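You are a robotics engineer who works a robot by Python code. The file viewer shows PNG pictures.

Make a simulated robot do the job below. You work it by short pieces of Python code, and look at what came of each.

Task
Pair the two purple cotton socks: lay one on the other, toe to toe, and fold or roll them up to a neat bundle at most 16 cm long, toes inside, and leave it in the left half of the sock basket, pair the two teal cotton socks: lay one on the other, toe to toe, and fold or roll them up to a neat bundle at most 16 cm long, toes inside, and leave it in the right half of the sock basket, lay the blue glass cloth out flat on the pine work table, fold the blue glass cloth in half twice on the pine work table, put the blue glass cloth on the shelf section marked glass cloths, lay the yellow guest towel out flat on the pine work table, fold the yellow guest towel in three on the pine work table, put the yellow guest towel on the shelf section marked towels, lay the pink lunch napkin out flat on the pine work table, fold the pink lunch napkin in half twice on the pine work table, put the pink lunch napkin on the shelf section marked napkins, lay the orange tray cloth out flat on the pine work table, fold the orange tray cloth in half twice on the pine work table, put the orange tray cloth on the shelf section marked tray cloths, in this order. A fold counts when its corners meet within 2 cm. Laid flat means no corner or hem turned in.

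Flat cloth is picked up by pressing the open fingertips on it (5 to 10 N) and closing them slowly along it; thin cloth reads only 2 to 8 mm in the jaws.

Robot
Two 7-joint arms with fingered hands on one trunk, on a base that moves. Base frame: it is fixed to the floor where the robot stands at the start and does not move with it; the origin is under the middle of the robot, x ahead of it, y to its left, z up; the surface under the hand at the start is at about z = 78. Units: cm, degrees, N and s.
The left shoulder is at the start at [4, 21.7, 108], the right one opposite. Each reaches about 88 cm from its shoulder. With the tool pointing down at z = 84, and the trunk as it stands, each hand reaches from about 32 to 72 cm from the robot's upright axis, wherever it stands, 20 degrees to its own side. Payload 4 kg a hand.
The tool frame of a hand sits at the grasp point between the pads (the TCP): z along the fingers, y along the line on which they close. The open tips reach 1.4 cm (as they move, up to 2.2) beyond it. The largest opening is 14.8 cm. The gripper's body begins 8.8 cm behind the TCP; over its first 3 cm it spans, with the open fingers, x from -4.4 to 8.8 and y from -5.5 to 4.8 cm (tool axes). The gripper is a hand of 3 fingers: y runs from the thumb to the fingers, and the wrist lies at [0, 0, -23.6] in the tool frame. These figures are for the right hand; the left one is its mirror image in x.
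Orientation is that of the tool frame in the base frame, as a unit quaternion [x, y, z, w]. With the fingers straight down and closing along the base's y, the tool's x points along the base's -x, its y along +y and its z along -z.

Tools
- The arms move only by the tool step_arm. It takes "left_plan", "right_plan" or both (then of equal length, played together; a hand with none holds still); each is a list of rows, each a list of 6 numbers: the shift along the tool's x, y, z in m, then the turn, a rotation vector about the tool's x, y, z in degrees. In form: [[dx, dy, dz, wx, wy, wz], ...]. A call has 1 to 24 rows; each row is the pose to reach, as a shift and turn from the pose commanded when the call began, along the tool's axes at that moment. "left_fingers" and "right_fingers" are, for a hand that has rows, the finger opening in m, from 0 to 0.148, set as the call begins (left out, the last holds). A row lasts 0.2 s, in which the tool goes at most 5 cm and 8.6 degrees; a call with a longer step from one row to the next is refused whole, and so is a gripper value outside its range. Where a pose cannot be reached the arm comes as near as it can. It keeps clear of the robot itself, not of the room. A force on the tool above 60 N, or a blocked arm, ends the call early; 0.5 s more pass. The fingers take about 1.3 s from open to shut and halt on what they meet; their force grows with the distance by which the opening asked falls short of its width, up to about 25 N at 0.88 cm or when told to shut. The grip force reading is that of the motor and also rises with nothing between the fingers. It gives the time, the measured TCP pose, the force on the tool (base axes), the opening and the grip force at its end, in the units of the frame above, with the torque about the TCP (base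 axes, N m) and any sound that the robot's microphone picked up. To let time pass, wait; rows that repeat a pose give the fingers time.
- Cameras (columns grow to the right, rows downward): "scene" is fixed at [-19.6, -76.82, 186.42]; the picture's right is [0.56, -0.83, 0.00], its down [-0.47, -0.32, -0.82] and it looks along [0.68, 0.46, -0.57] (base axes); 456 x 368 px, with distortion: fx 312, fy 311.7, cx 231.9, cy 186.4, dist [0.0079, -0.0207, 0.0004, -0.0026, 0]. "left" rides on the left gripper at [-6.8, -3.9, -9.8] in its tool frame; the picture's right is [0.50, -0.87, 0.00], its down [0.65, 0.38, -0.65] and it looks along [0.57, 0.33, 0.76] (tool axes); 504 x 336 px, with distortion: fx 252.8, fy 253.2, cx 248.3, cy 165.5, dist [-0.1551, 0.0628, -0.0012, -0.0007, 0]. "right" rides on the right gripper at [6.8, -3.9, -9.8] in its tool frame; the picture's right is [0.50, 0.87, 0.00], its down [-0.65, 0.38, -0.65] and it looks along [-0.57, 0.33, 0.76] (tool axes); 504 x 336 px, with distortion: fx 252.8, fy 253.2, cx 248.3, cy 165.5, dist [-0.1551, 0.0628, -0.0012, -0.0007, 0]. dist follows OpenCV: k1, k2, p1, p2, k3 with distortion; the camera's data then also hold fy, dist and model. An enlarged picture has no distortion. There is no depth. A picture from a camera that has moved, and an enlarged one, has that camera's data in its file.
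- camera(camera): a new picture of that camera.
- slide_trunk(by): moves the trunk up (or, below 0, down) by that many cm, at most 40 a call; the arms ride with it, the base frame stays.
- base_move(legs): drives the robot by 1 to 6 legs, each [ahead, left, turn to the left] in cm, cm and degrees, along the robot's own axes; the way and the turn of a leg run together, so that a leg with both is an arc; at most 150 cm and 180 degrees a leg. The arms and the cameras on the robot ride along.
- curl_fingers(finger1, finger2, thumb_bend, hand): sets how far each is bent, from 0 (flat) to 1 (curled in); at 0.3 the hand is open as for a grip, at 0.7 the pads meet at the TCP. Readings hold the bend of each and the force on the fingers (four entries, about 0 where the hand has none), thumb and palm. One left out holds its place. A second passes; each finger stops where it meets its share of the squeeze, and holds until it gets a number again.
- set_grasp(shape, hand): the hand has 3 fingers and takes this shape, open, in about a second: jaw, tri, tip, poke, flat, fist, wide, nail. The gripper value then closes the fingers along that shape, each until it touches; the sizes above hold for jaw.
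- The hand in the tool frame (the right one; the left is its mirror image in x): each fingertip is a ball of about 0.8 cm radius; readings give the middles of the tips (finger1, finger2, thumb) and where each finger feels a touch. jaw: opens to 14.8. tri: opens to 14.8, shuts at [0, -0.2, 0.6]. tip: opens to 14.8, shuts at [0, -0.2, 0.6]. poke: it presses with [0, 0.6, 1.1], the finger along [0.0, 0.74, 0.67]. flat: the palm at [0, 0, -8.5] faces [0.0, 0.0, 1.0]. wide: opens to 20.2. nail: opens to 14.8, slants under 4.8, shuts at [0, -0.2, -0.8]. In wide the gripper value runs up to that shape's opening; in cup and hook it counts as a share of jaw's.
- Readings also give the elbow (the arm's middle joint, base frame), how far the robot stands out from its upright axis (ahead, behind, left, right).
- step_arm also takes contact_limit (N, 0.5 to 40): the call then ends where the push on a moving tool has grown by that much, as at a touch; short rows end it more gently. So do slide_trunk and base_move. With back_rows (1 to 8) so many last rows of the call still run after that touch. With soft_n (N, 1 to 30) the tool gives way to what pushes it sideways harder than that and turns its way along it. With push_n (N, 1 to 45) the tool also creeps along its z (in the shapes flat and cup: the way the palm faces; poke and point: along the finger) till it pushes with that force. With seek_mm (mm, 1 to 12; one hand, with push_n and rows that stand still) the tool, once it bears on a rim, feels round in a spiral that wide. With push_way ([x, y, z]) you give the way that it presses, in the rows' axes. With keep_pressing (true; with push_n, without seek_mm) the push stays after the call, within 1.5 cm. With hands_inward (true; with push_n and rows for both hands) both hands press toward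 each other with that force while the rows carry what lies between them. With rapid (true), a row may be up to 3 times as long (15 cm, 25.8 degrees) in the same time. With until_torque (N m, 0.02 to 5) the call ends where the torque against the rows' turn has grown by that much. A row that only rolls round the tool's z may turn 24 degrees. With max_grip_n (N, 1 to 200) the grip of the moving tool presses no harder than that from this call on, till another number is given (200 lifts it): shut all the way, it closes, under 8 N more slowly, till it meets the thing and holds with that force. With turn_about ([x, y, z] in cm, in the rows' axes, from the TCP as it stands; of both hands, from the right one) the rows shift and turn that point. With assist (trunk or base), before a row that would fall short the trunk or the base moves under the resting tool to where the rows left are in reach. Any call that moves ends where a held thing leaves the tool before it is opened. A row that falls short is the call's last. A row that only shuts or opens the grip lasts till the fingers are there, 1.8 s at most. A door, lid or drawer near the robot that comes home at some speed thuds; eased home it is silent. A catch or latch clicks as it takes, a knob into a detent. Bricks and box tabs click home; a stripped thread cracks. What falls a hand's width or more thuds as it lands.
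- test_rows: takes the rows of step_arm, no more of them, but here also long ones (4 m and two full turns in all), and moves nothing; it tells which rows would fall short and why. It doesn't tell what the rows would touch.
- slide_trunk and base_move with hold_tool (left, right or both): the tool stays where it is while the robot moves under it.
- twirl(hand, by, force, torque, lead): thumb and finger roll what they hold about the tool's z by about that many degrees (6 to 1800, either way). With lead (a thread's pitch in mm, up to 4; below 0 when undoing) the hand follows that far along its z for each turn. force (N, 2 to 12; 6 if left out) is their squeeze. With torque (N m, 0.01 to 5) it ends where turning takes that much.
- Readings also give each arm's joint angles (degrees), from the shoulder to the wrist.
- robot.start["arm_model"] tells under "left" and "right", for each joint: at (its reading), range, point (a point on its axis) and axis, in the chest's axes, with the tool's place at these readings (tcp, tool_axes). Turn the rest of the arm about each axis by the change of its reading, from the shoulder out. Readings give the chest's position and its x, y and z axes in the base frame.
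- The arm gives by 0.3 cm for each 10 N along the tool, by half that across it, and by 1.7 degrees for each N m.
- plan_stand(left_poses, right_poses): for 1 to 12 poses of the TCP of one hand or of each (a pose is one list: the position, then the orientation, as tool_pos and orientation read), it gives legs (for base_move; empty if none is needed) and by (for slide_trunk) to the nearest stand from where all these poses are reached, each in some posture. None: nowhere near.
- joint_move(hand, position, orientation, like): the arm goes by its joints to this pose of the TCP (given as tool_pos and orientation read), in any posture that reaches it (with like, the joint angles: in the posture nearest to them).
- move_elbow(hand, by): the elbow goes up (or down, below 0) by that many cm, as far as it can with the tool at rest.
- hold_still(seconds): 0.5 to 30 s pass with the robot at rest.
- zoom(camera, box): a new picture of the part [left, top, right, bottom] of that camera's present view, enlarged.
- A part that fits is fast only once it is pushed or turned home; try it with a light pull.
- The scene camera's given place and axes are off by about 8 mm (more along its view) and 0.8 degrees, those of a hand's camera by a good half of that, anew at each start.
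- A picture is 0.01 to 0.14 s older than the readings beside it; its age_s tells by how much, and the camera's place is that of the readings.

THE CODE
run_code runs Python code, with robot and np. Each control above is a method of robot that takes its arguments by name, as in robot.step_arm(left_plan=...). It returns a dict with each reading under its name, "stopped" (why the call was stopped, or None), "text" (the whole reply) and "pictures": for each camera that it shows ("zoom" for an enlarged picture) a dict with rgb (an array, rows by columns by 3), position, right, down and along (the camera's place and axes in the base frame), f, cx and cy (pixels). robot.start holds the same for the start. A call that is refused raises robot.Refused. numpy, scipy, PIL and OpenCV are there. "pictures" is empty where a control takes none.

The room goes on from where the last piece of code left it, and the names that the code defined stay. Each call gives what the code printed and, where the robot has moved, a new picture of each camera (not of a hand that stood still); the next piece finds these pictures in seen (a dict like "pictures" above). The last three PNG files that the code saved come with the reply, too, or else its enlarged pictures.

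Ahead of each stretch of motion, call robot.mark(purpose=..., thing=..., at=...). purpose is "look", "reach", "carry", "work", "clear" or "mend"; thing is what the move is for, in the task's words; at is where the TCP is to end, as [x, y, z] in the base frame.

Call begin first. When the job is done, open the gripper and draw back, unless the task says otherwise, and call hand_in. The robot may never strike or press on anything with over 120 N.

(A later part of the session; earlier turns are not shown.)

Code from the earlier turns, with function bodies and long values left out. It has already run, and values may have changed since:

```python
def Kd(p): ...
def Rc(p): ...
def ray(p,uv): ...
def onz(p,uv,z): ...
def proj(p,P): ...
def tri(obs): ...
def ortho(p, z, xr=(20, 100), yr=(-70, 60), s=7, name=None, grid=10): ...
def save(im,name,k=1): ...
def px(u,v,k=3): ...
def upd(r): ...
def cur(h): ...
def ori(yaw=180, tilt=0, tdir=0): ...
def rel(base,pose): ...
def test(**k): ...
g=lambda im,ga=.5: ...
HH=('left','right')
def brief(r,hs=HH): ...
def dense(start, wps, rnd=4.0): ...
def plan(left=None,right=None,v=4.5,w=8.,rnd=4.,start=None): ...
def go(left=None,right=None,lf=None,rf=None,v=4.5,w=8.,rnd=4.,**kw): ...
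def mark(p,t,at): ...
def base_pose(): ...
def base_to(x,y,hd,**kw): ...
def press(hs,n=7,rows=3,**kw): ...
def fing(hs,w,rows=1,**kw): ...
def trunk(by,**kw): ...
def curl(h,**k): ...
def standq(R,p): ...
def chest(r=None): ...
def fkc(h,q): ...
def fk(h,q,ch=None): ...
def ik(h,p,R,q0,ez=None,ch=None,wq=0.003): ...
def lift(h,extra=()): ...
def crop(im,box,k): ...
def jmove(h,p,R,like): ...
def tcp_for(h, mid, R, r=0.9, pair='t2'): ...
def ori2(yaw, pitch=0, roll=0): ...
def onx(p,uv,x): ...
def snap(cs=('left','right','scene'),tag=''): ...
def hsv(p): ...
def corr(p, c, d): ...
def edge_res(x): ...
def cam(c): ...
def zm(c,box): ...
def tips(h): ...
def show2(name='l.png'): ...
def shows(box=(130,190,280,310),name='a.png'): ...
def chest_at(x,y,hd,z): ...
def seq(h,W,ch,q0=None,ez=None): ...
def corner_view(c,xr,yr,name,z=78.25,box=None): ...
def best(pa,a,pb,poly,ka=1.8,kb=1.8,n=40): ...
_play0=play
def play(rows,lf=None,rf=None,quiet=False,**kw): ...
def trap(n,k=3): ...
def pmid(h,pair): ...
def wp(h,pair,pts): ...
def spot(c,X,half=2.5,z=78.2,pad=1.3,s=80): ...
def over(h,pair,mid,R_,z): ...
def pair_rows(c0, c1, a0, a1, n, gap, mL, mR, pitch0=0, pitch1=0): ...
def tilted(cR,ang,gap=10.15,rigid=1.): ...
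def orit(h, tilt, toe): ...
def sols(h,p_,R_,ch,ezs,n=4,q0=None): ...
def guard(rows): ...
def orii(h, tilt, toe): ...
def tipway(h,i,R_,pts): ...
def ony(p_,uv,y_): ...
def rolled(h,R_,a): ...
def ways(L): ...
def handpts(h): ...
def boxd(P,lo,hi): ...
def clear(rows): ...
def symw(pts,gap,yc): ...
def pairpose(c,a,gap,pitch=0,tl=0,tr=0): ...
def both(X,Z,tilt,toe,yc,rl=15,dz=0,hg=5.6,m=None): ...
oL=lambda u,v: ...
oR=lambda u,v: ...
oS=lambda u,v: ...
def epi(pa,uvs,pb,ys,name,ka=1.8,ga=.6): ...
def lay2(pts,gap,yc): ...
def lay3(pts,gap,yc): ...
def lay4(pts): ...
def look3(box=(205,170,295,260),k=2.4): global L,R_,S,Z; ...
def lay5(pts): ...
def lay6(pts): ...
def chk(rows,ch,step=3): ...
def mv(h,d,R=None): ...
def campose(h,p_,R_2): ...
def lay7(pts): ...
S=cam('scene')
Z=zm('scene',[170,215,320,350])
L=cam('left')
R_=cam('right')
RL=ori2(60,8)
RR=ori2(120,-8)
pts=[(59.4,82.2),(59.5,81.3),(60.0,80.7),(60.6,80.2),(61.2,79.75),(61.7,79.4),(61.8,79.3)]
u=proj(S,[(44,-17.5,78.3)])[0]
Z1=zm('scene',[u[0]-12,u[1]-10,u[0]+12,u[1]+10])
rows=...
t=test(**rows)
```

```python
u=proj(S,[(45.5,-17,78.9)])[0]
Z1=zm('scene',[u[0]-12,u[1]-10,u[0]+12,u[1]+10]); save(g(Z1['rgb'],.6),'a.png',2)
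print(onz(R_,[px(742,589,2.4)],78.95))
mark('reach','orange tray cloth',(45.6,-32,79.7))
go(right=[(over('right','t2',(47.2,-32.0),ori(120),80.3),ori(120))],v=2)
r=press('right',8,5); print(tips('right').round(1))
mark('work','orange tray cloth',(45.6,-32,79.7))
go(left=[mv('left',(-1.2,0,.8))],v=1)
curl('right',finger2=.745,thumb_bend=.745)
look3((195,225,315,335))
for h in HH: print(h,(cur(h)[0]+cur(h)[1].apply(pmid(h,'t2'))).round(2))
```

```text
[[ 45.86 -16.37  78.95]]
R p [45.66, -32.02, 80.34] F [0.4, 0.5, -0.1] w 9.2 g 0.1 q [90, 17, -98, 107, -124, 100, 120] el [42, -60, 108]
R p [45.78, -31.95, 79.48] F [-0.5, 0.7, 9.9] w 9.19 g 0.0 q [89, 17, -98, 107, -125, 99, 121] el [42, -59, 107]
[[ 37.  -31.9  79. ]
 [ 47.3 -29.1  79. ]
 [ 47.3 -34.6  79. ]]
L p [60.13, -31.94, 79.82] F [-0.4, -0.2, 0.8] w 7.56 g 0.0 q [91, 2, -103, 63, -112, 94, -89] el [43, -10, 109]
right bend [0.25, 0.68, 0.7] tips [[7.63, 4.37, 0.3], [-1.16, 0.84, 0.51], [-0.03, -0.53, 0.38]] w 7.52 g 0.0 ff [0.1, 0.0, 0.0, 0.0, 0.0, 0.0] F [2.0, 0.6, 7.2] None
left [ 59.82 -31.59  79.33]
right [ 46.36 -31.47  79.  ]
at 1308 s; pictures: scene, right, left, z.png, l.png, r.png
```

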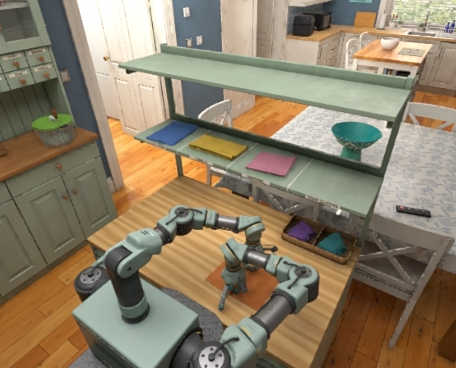

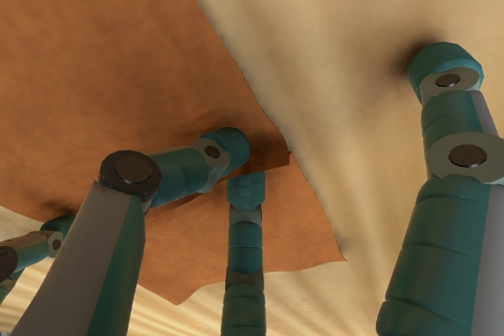

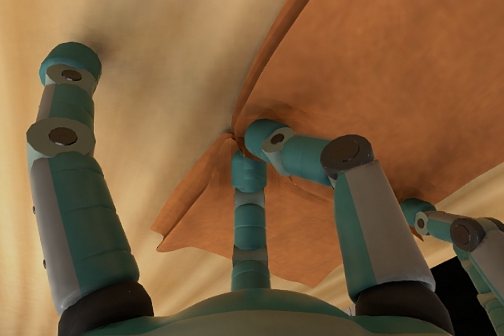

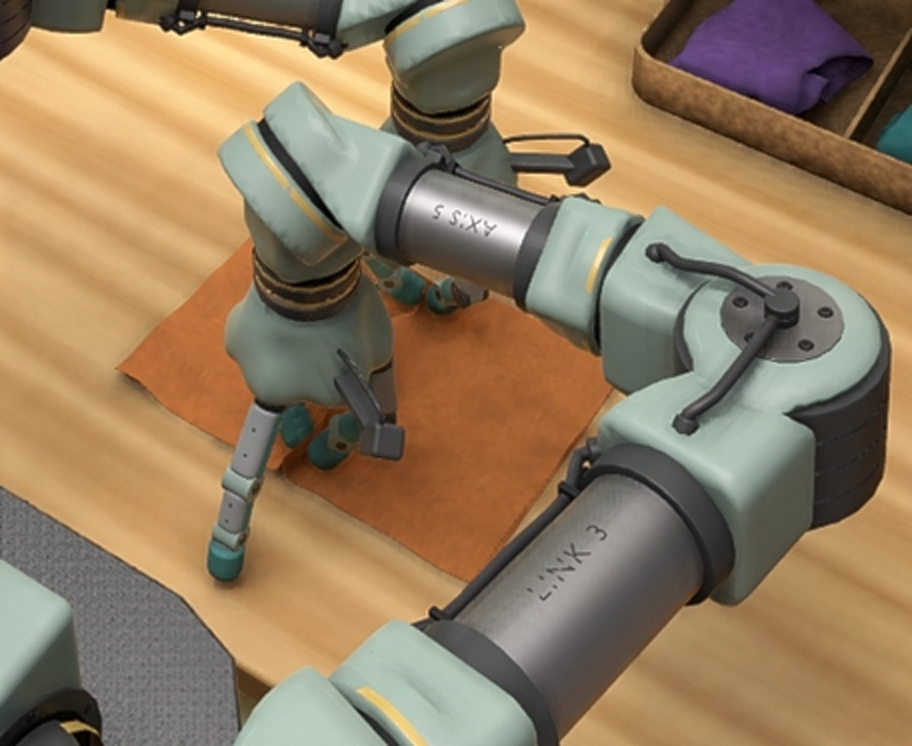

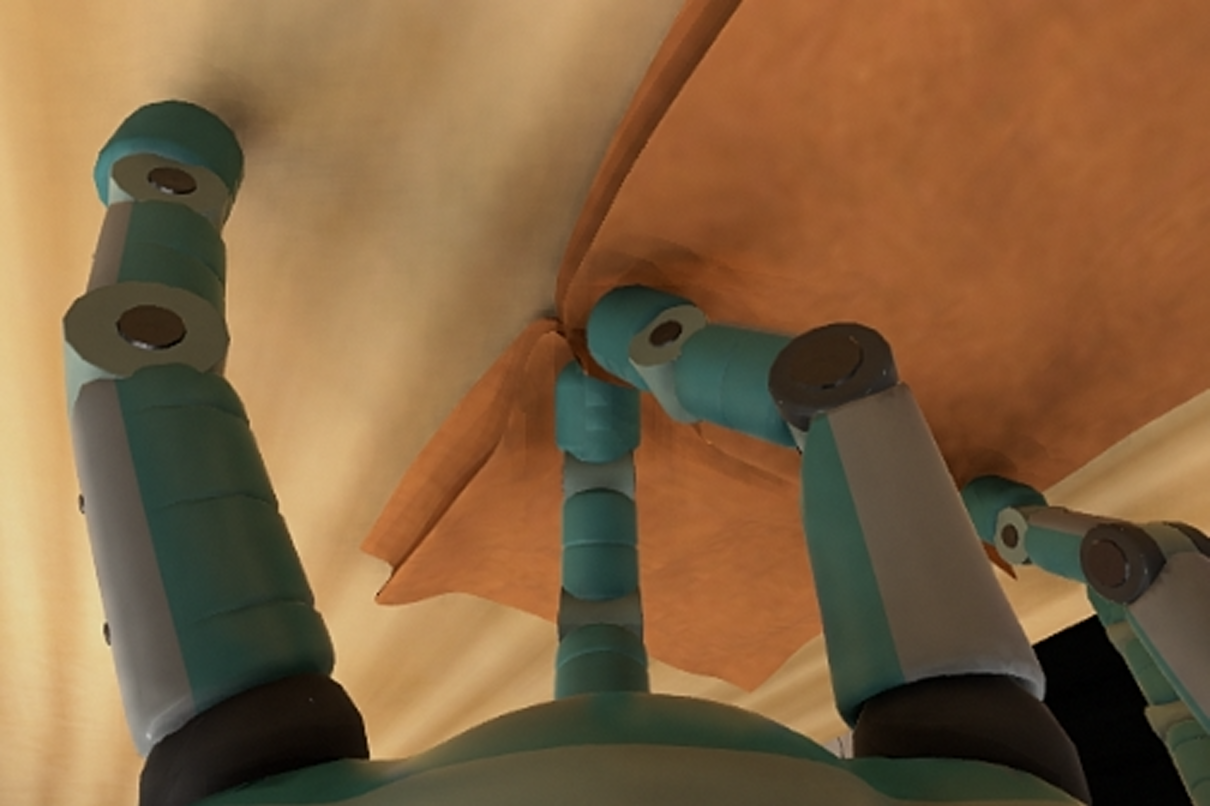

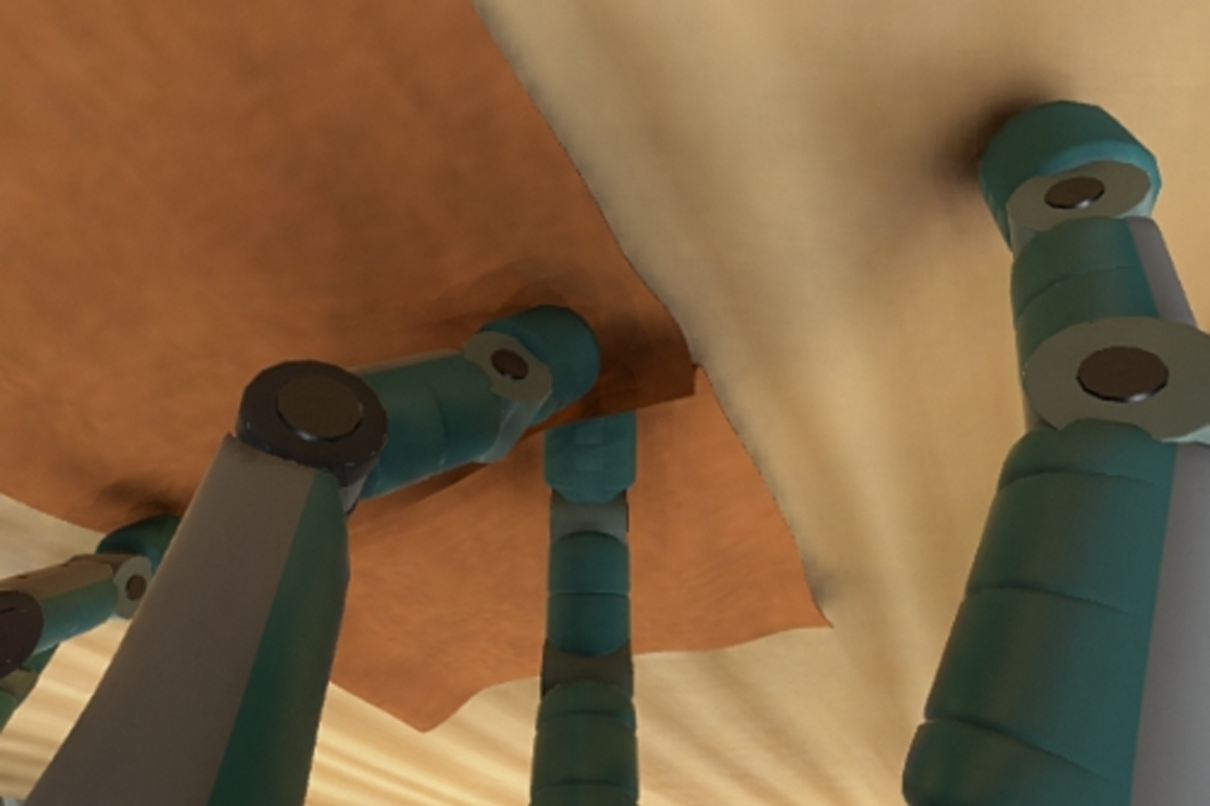

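```python
mL=pmid('left','t2'); mR=pmid('right','t2')
mark('work','orange tray cloth',(51.5,-31,94.3))
W=ways([pairpose((53.1,-31.5,81.5),180,13.5),pairpose((53.0,-31.5,89),180,13.5),pairpose((52.5,-31.5,94.3),190,13.5),pairpose((51.5,-31.3,95.2),235,13.5,3),pairpose((51.5,-31,94.5),270,13.5,6)])
rows=plan(**W,v=2.6,w=7,rnd=3); clear(rows); print(len(rows['left'])); t=test(**rows)
if 'every row' in t['text']:
    r=play({h:v[:3] for h,v in rows.items()}) if False else play(rows)
    look3((195,205,305,315))
```

```text
left table [1.5, 3.9, 6.4, 8.9, 11.3, 13.7, 15.0, 15.3, 15.6, 15.7, 15.9, 15.9, 16.0, 15.9, 15.9, 15.8, 15.6, 15.5, 15.4]
right table [1.4, 3.9, 6.4, 8.9, 11.4, 13.8, 15.0, 15.4, 15.6, 15.8, 15.9, 16.0, 16.0, 16.0, 15.9, 15.8, 15.7, 15.5, 15.4]
19
every row is in reach
left fingertips at the last pose, as now bent (base frame): [[51.7, -15.2, 94.7], [50.6, -24.5, 94.3], [52.2, -24.2, 94.7]]
right fingertips at the last pose, as now bent (base frame): [[51.9, -46.9, 94.4], [50.6, -37.6, 94.0], [52.2, -37.9, 94.3]]
L p [51.62, -24.11, 95.08] F [-0.2, -0.5, -0.8] w 7.57 g 0.1 q [104, 22, -90, 101, -119, 112, 12] el [40, 2, 117]
R p [51.75, -38.13, 94.59] F [1.2, -0.3, -0.2] w 7.52 g 0.0 q [111, 24, -102, 102, -108, 99, 15] el [39, -64, 120]
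at 1313 s; pictures: scene, right, left, z.png, l.png, r.png
```

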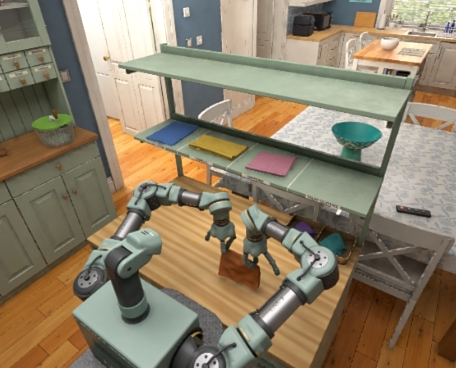

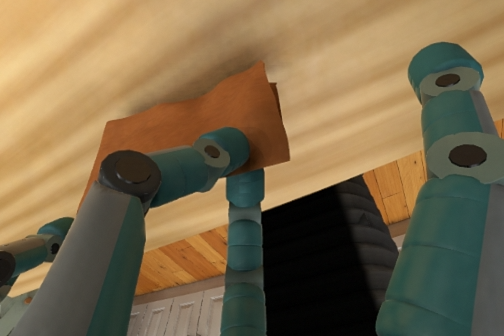

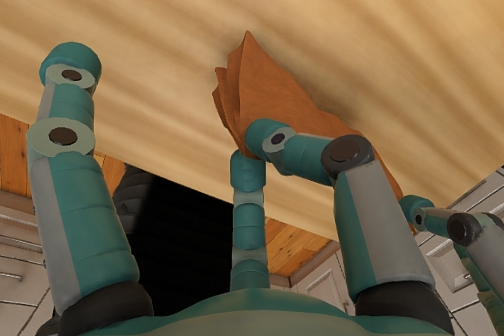

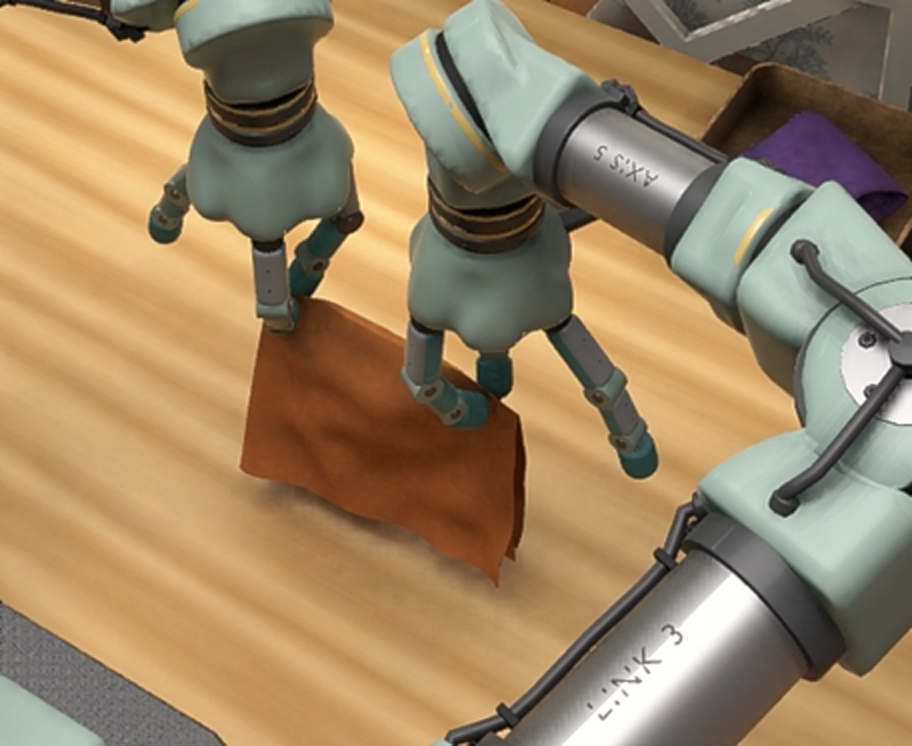

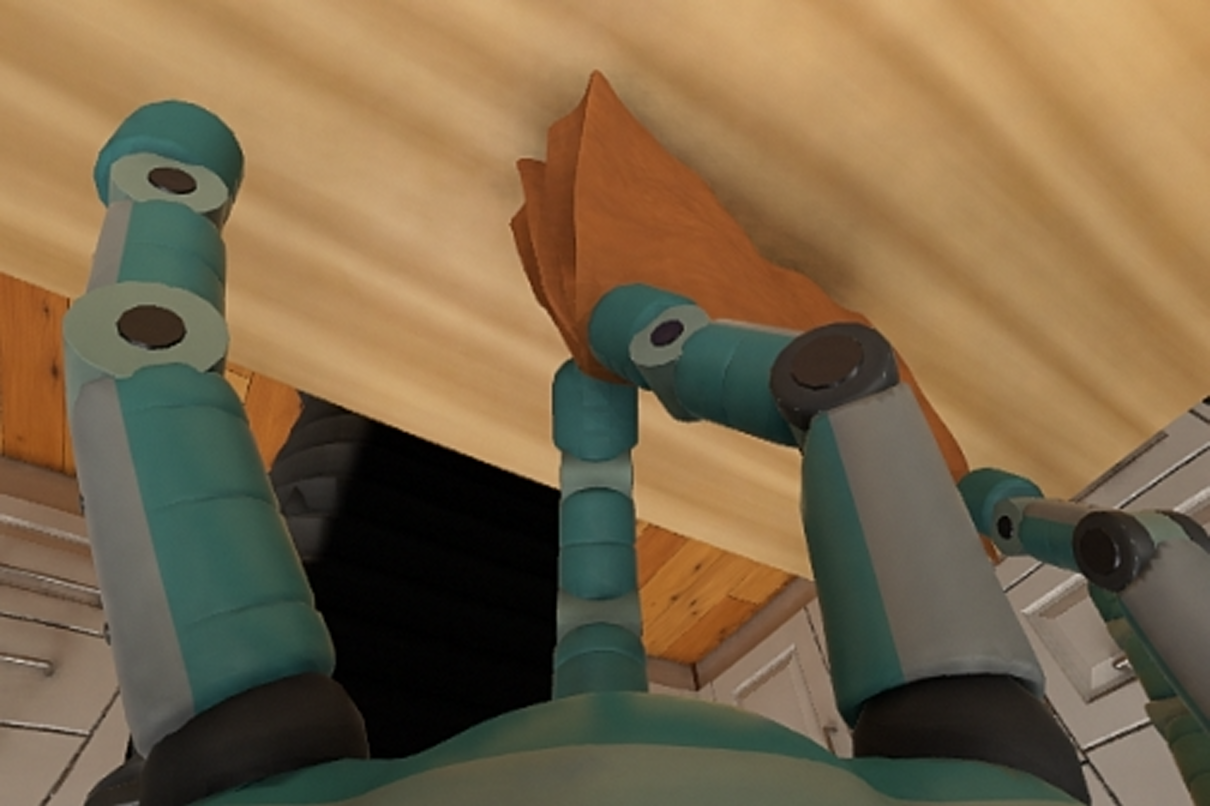

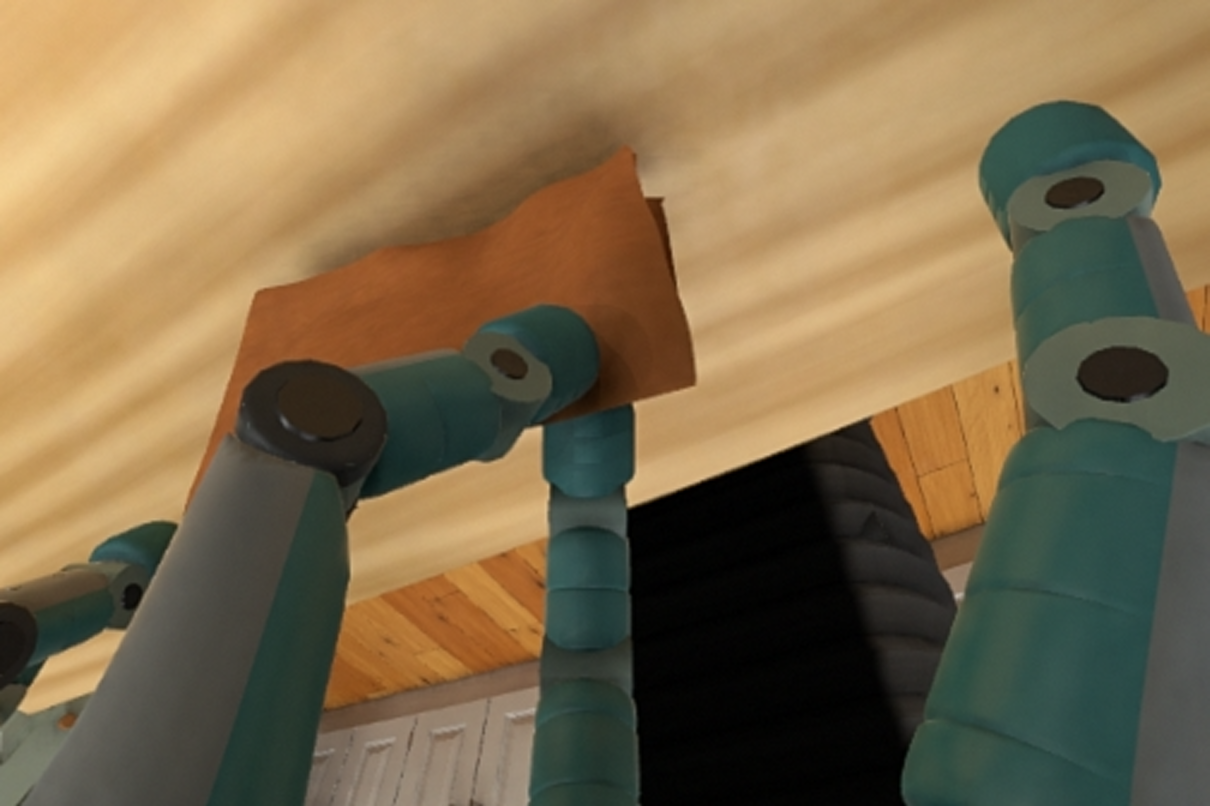

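```python
print('near',tri([(Z,px(497,586,2)),(R_,px(664,198,2.4))]))
print('far',tri([(Z,px(514,561,2)),(R_,px(630,147,2.4))]))
print('Lnear',tri([(Z,px(241,468,2)),(L,px(511,220,2.4))]))
zr=zm('right',[245,50,300,105]); save(g(zr['rgb'],.5),'a.png',2)
u=proj(S,[(51,-40.5,82)])[0]
Z1=zm('scene',[u[0]-12,u[1]-12,u[0]+12,u[1]+10]); save(g(Z1['rgb'],.5),'b.png',2)
```

```text
near (array([ 50.  , -39.79,  80.02]), [0.04723766688346266, 0.047237666883464105])
far (array([ 52.38, -39.54,  79.53]), [0.10439682493612616, 0.10439682493612272])
Lnear (array([ 48.63, -22.42,  80.54]), [0.08167388555423076, 0.08167388555425094])
at 1315 s; pictures: a.png, b.png
```

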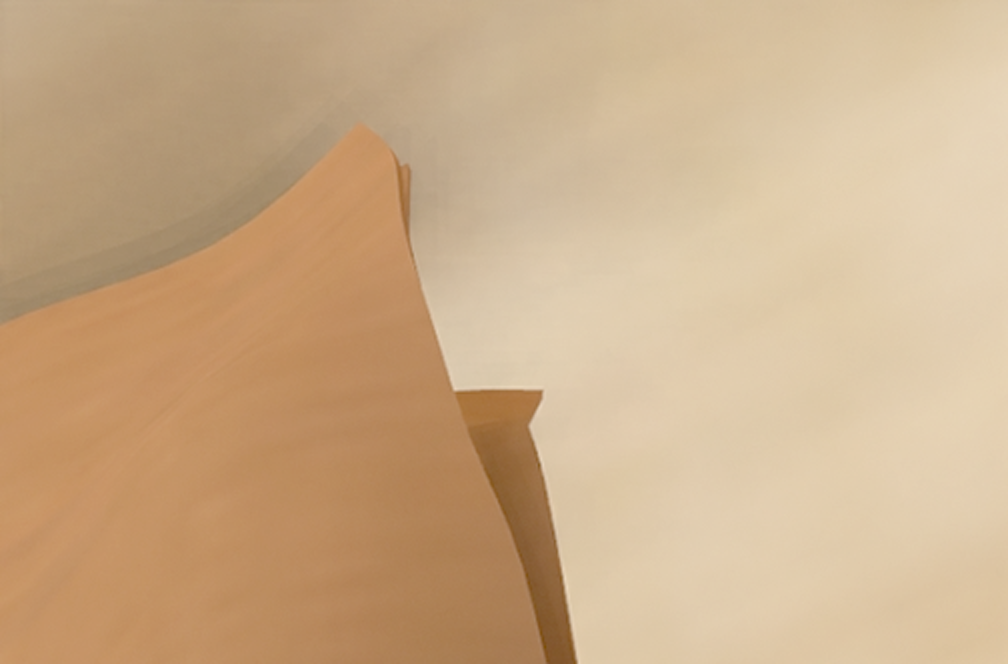

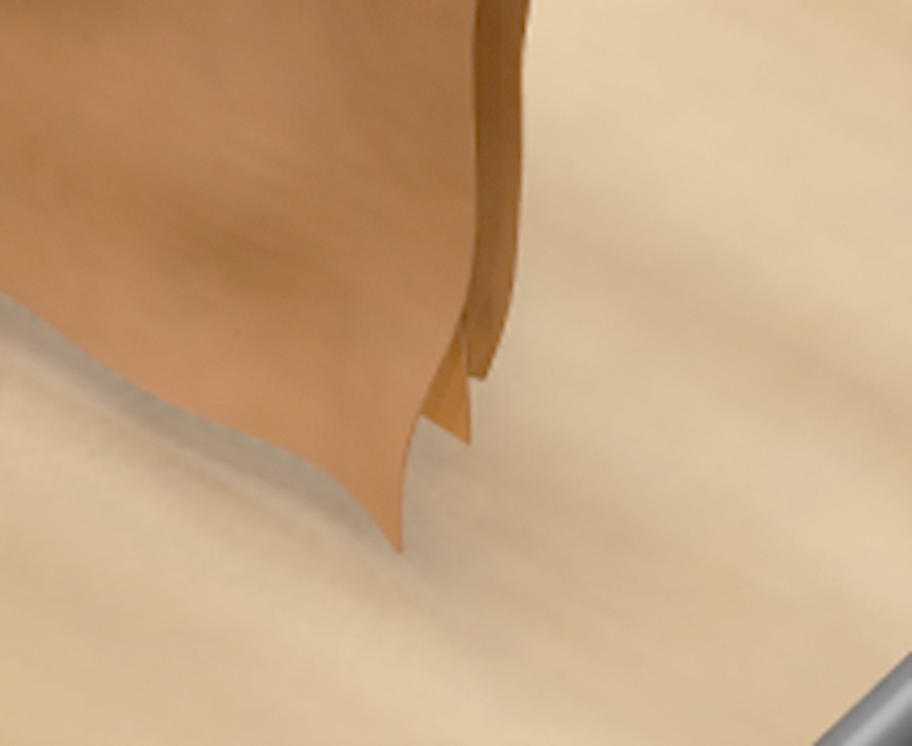

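```python
for nm,a,b in (('near-outer',(400,553),(543,390)),('far-inner',(469,445),(410,165)),('far-outer',(485,378),(360,123))):
    print(nm,tri([(Z1,px(*a,2)),(zr,px(*b,2))]))
zl=zm('left',[200,15,280,110]); save(g(zl['rgb'],.5),'a.png',2)
u=proj(S,[(50,-31,84)])[0]
Z2=zm('scene',[u[0]-25,u[1]-22,u[0]+25,u[1]+20]); save(g(Z2['rgb'],.5),'b.png',2)
```

```text
near-outer (array([ 50.01, -39.82,  79.88]), [0.08413756473277677, 0.08413756473276991])
far-inner (array([ 52.12, -39.64,  79.57]), [0.08840123343659159, 0.08840123343657295])
far-outer (array([ 52.73, -39.5 ,  80.16]), [0.10036401457013894, 0.10036401457012564])
at 1315 s; pictures: a.png, b.png
```

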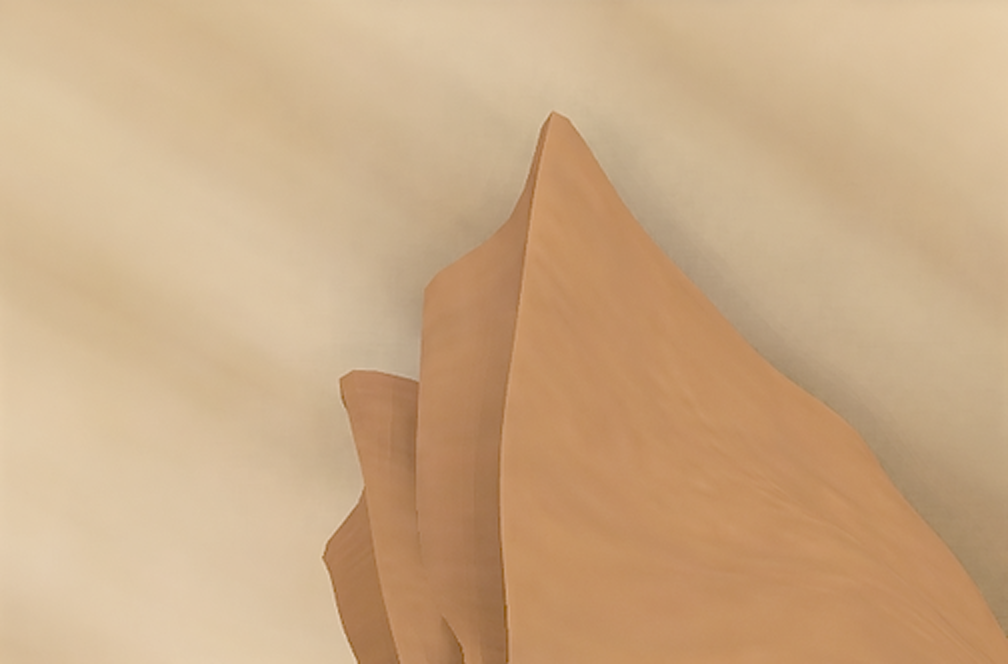

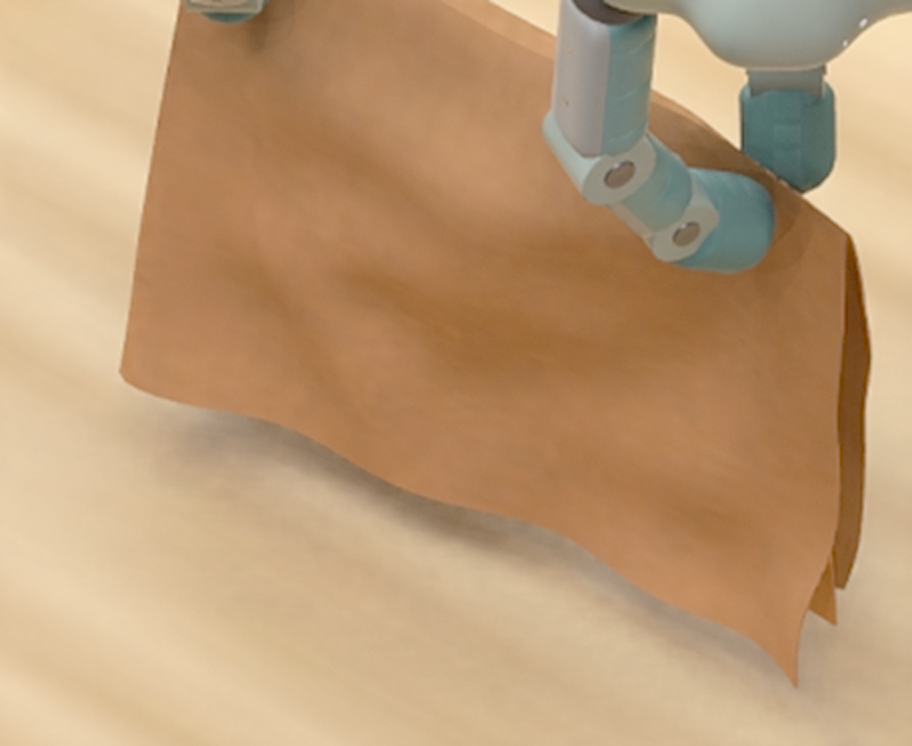

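```python
mark('look','orange tray cloth',(45.5,-34,95))
W=ways([pairpose((51.5,-30.7,95.2),240,13.5,3),pairpose((51.5,-30.5,95.5),213,13.5,0)])
rows=plan(**W,v=2.6,w=7.5,rnd=3); print(len(rows['left'])); t=test(**rows)
if 'every row' in t['text']:
    play(rows)
    u=proj(S,[(44,-35.3,84)])[0]
    Z1=zm('scene',[u[0]-20,u[1]-20,u[0]+20,u[1]+14]); save(g(Z1['rgb'],.5),'b.png',2)
```

```text
9
every row is in reach
left fingertips at the last pose, as now bent (base frame): [[65.1, -22.0, 95.6], [56.7, -26.0, 95.3], [57.8, -27.3, 95.5]]
right fingertips at the last pose, as now bent (base frame): [[38.4, -39.6, 95.7], [45.6, -33.5, 95.4], [46.2, -35.0, 95.6]]
L p [57.62, -26.71, 95.97] F [-1.2, 0.8, -0.5] w 7.56 g 0.1 q [108, 12, -99, 75, -107, 109, -60] el [41, -4, 119]
R p [45.75, -34.7, 96.08] F [-0.1, 0.5, 0.0] w 7.52 g 0.0 q [109, 21, -93, 106, -106, 108, 77] el [40, -62, 120]
at 1318 s; pictures: scene, right, left, b.png
```

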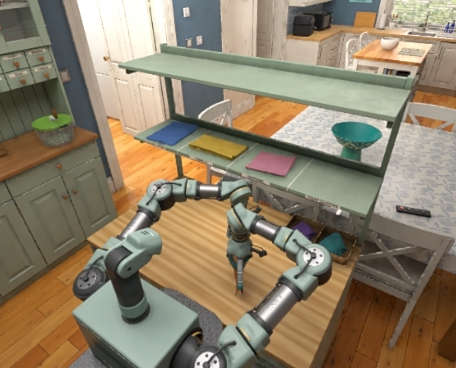

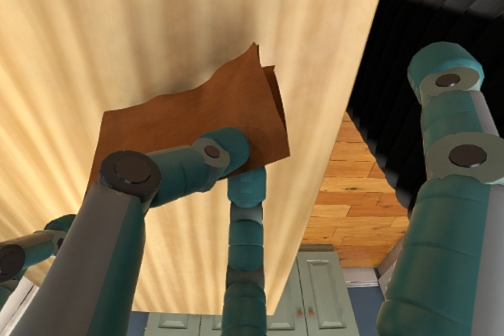

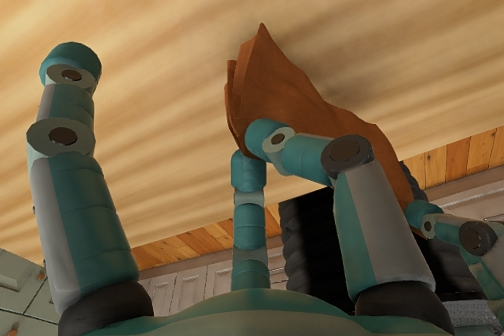

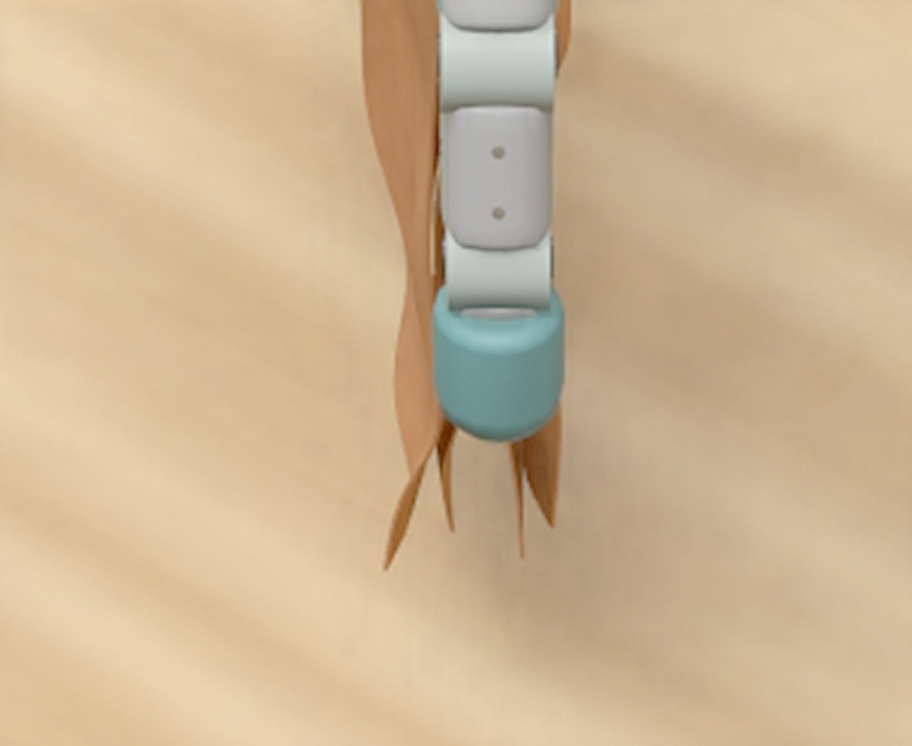

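```python
mark('work','orange tray cloth',(36,-31,81))
W=ways([pairpose((51.3,-30.7,95.2),240,13.5,4),pairpose((51,-31,94.5),270,13.5,9)])
rows=plan(**W,v=2.6,w=7.5,rnd=3); t=test(**rows)
if 'every row' in t['text']:
    play(rows)
    r=base_to(-9,-30.5,0,hold_tool='both'); brief(r)
    W=ways([pairpose((49.3,-31,92.7),270,13.5,13),pairpose((44.5,-31,89.6),270,13.5,21),pairpose((39.3,-31,84.7),270,13.5,29),pairpose((35.7,-31,80.7),270,13.5,34)])
    rows=plan(**W,v=2.0,w=7,rnd=3); clear(rows); print(len(rows['left'])); t=test(**rows)
```

```text
every row is in reach
left fingertips at the last pose, as now bent (base frame): [[51.4, -15.2, 94.7], [50.3, -24.5, 94.2], [51.9, -24.2, 94.7]]
right fingertips at the last pose, as now bent (base frame): [[51.4, -47.0, 94.7], [50.2, -37.8, 94.2], [51.8, -38.0, 94.6]]
L p [51.44, -23.95, 95.04] F [0.0, 0.4, -0.5] w 7.57 g 0.1 q [103, 23, -90, 104, -122, 111, 16] el [41, 3, 117]
R p [51.35, -38.39, 94.94] F [0.7, 0.2, 0.0] w 7.54 g 0.1 q [112, 26, -101, 107, -110, 97, 20] el [39, -65, 121]
base [-8.85, -30.41, 0.3] None
L p [51.57, -23.96, 95.01] F [-0.3, -0.3, 0.0] w 7.57 g 0.1 q [103, 16, -94, 74, -120, 106, -5] el [30, -2, 116]
R p [51.48, -38.31, 95.01] F [0.0, -0.6, 0.1] w 7.54 g 0.1 q [109, 16, -105, 76, -107, 97, -2] el [29, -60, 120]
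left table [14.6, 13.4, 12.3, 11.2, 10.0, 8.8, 7.4, 6.1, 4.7, 3.3, 1.9, 1.2]
right table [14.6, 13.4, 12.3, 11.2, 10.0, 8.8, 7.5, 6.1, 4.7, 3.3, 1.9, 1.3]
12
every row is in reach
left fingertips at the last pose, as now bent (base frame): [[35.9, -15.1, 81.0], [35.0, -24.4, 80.1], [36.3, -24.2, 81.2]]
right fingertips at the last pose, as now bent (base frame): [[36.0, -46.9, 81.1], [35.1, -37.6, 80.1], [36.3, -38.0, 81.2]]
at 1324 s; pictures: scene, right, left
```

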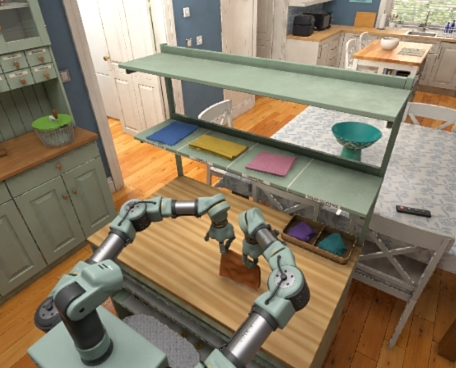

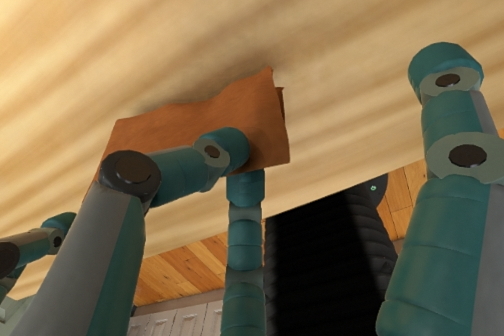

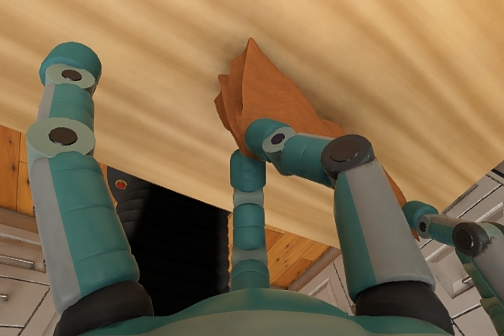

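```python
mark('work','orange tray cloth',(36,-31,81))
W=ways([pairpose((54.8,-31,94.6),270,13.5,9),pairpose((52.3,-31,92.7),270,13.5,11),pairpose((48,-31,91.5),270,13.5,16),pairpose((44,-31,89.1),270,13.5,22),pairpose((39.3,-31,84.7),270,13.5,29),pairpose((35.7,-31,80.7),270,13.5,34)])
rows=plan(**W,v=1.8,w=7,rnd=1.5); clear(rows); print(len(rows['left'])); t=test(**rows)
if 'every row' in t['text']:
    play(rows); look3((190,245,290,335))
    save(np.hstack([ortho(p,78.8,(28,58),(-46,-16),16,grid=5)[0] for p in (L,R_,Z)]),'z.png')
```

```text
left table [15.4, 15.4, 14.2, 13.4, 12.8, 12.3, 11.4, 10.5, 9.5, 8.3, 7.0, 5.8, 4.5, 3.2, 1.8, 1.2]
right table [15.4, 15.4, 14.2, 13.4, 12.8, 12.3, 11.4, 10.5, 9.5, 8.3, 7.0, 5.8, 4.5, 3.2, 1.9, 1.3]
16
every row is in reach
left fingertips at the last pose, as now bent (base frame): [[35.9, -15.1, 81.0], [35.0, -24.4, 80.1], [36.3, -24.2, 81.2]]
right fingertips at the last pose, as now bent (base frame): [[36.0, -46.9, 81.1], [35.1, -37.6, 80.1], [36.3, -38.0, 81.2]]
L p [35.61, -23.98, 81.17] F [-0.7, -0.7, 0.4] w 7.57 g 0.1 q [98, 19, -116, 134, -164, 102, 61] el [30, 0, 112]
R p [35.67, -38.21, 81.32] F [-0.2, -0.7, 0.6] w 7.54 g 0.0 q [100, 20, -118, 134, -163, 100, 62] el [30, -62, 113]
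at 1328 s; pictures: scene, right, left, l.png, r.png, z.png
```

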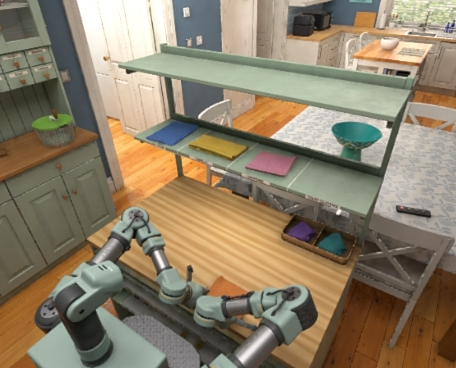

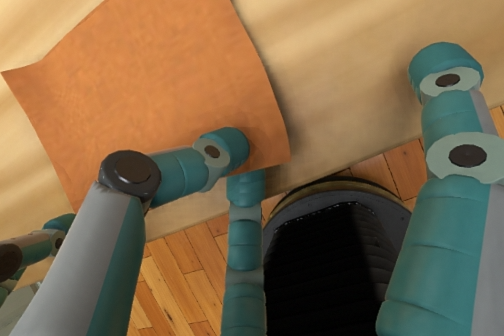

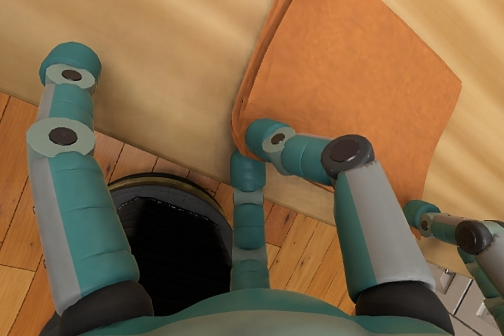

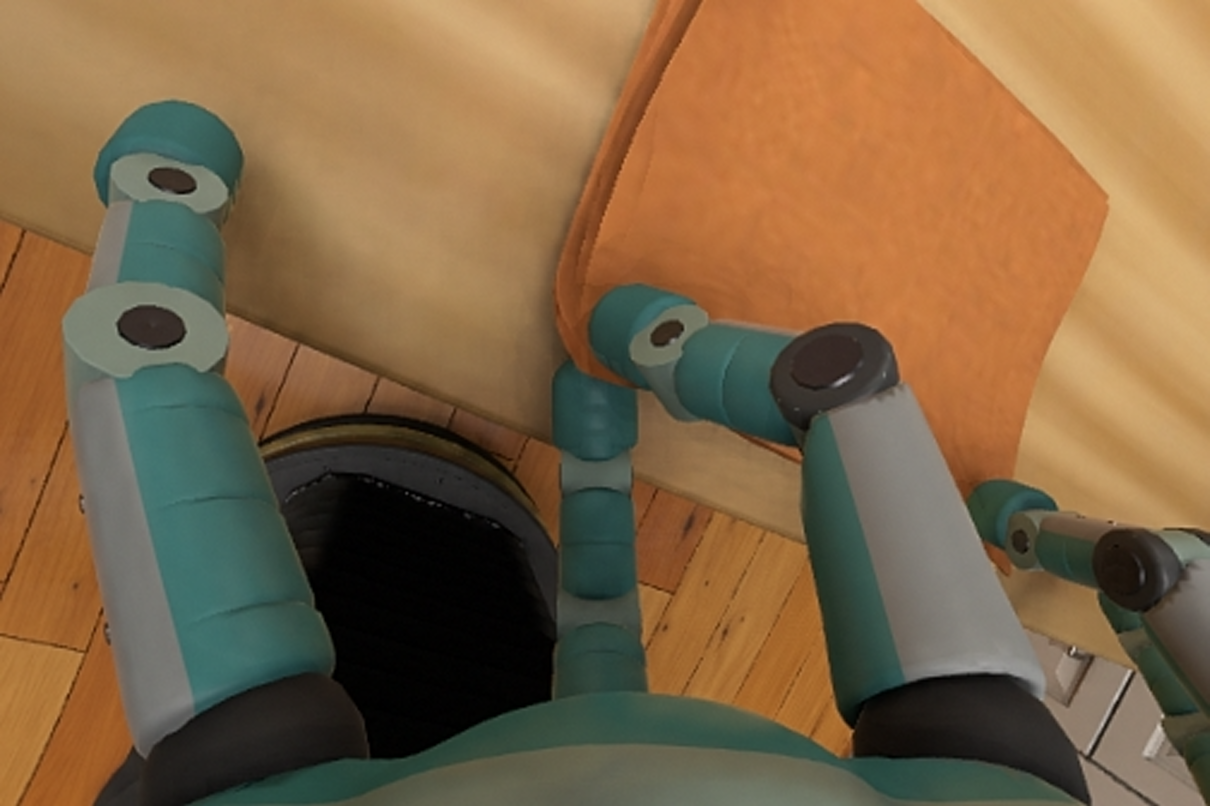

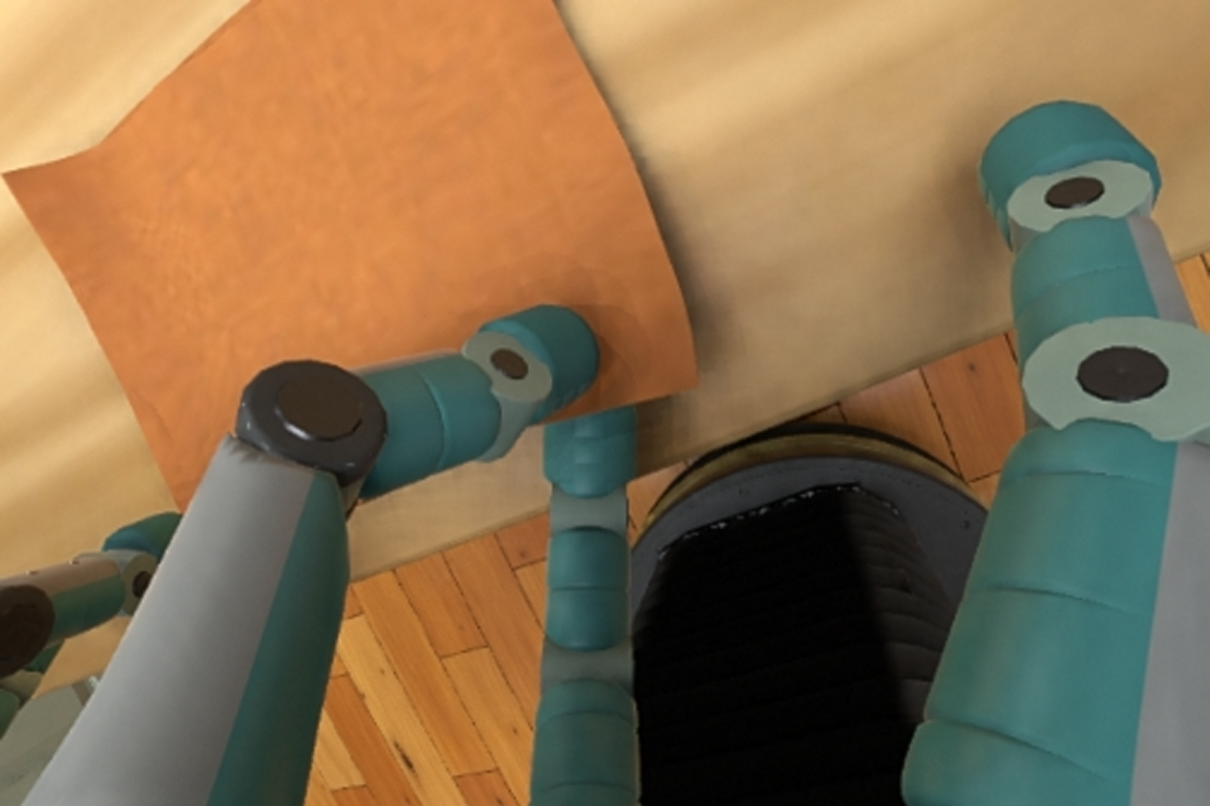

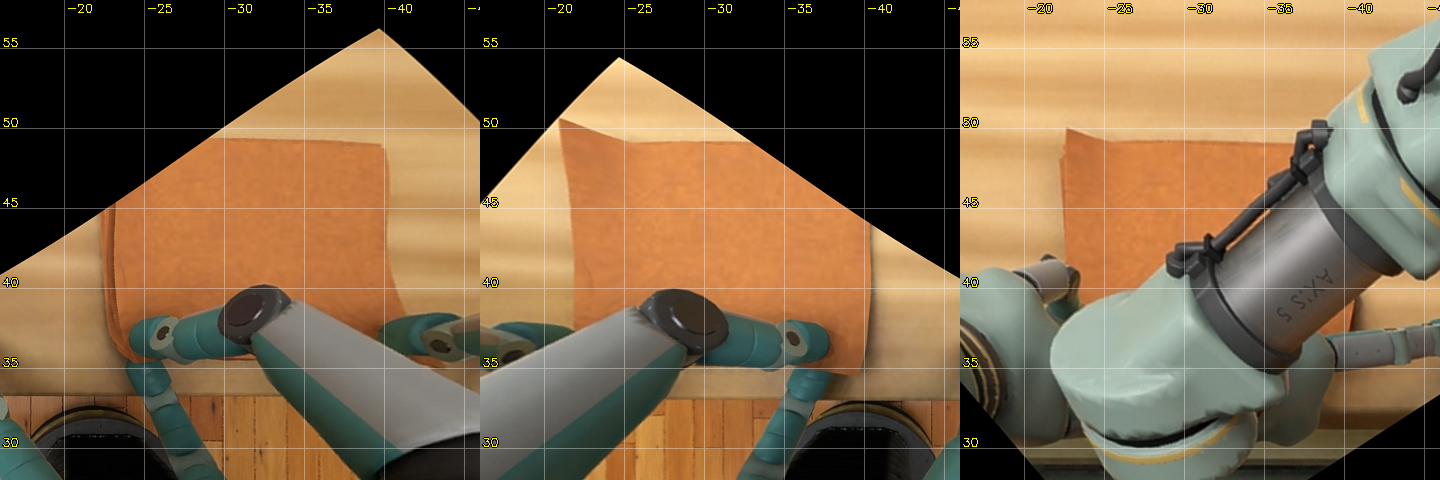

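```python
zl=zm('left',[420,50,490,115]); save(g(zl['rgb'],.5),'a.png',2)
u=proj(S,[(48.5,-23,79)])[0]
Z1=zm('scene',[u[0]-12,u[1]-10,u[0]+12,u[1]+10]); save(g(Z1['rgb'],.5),'b.png',2)
zr=zm('right',[0,40,80,110]); save(g(zr['rgb'],.5),'c.png',2)
```

```text
at 1332 s; pictures: a.png, b.png, c.png
```

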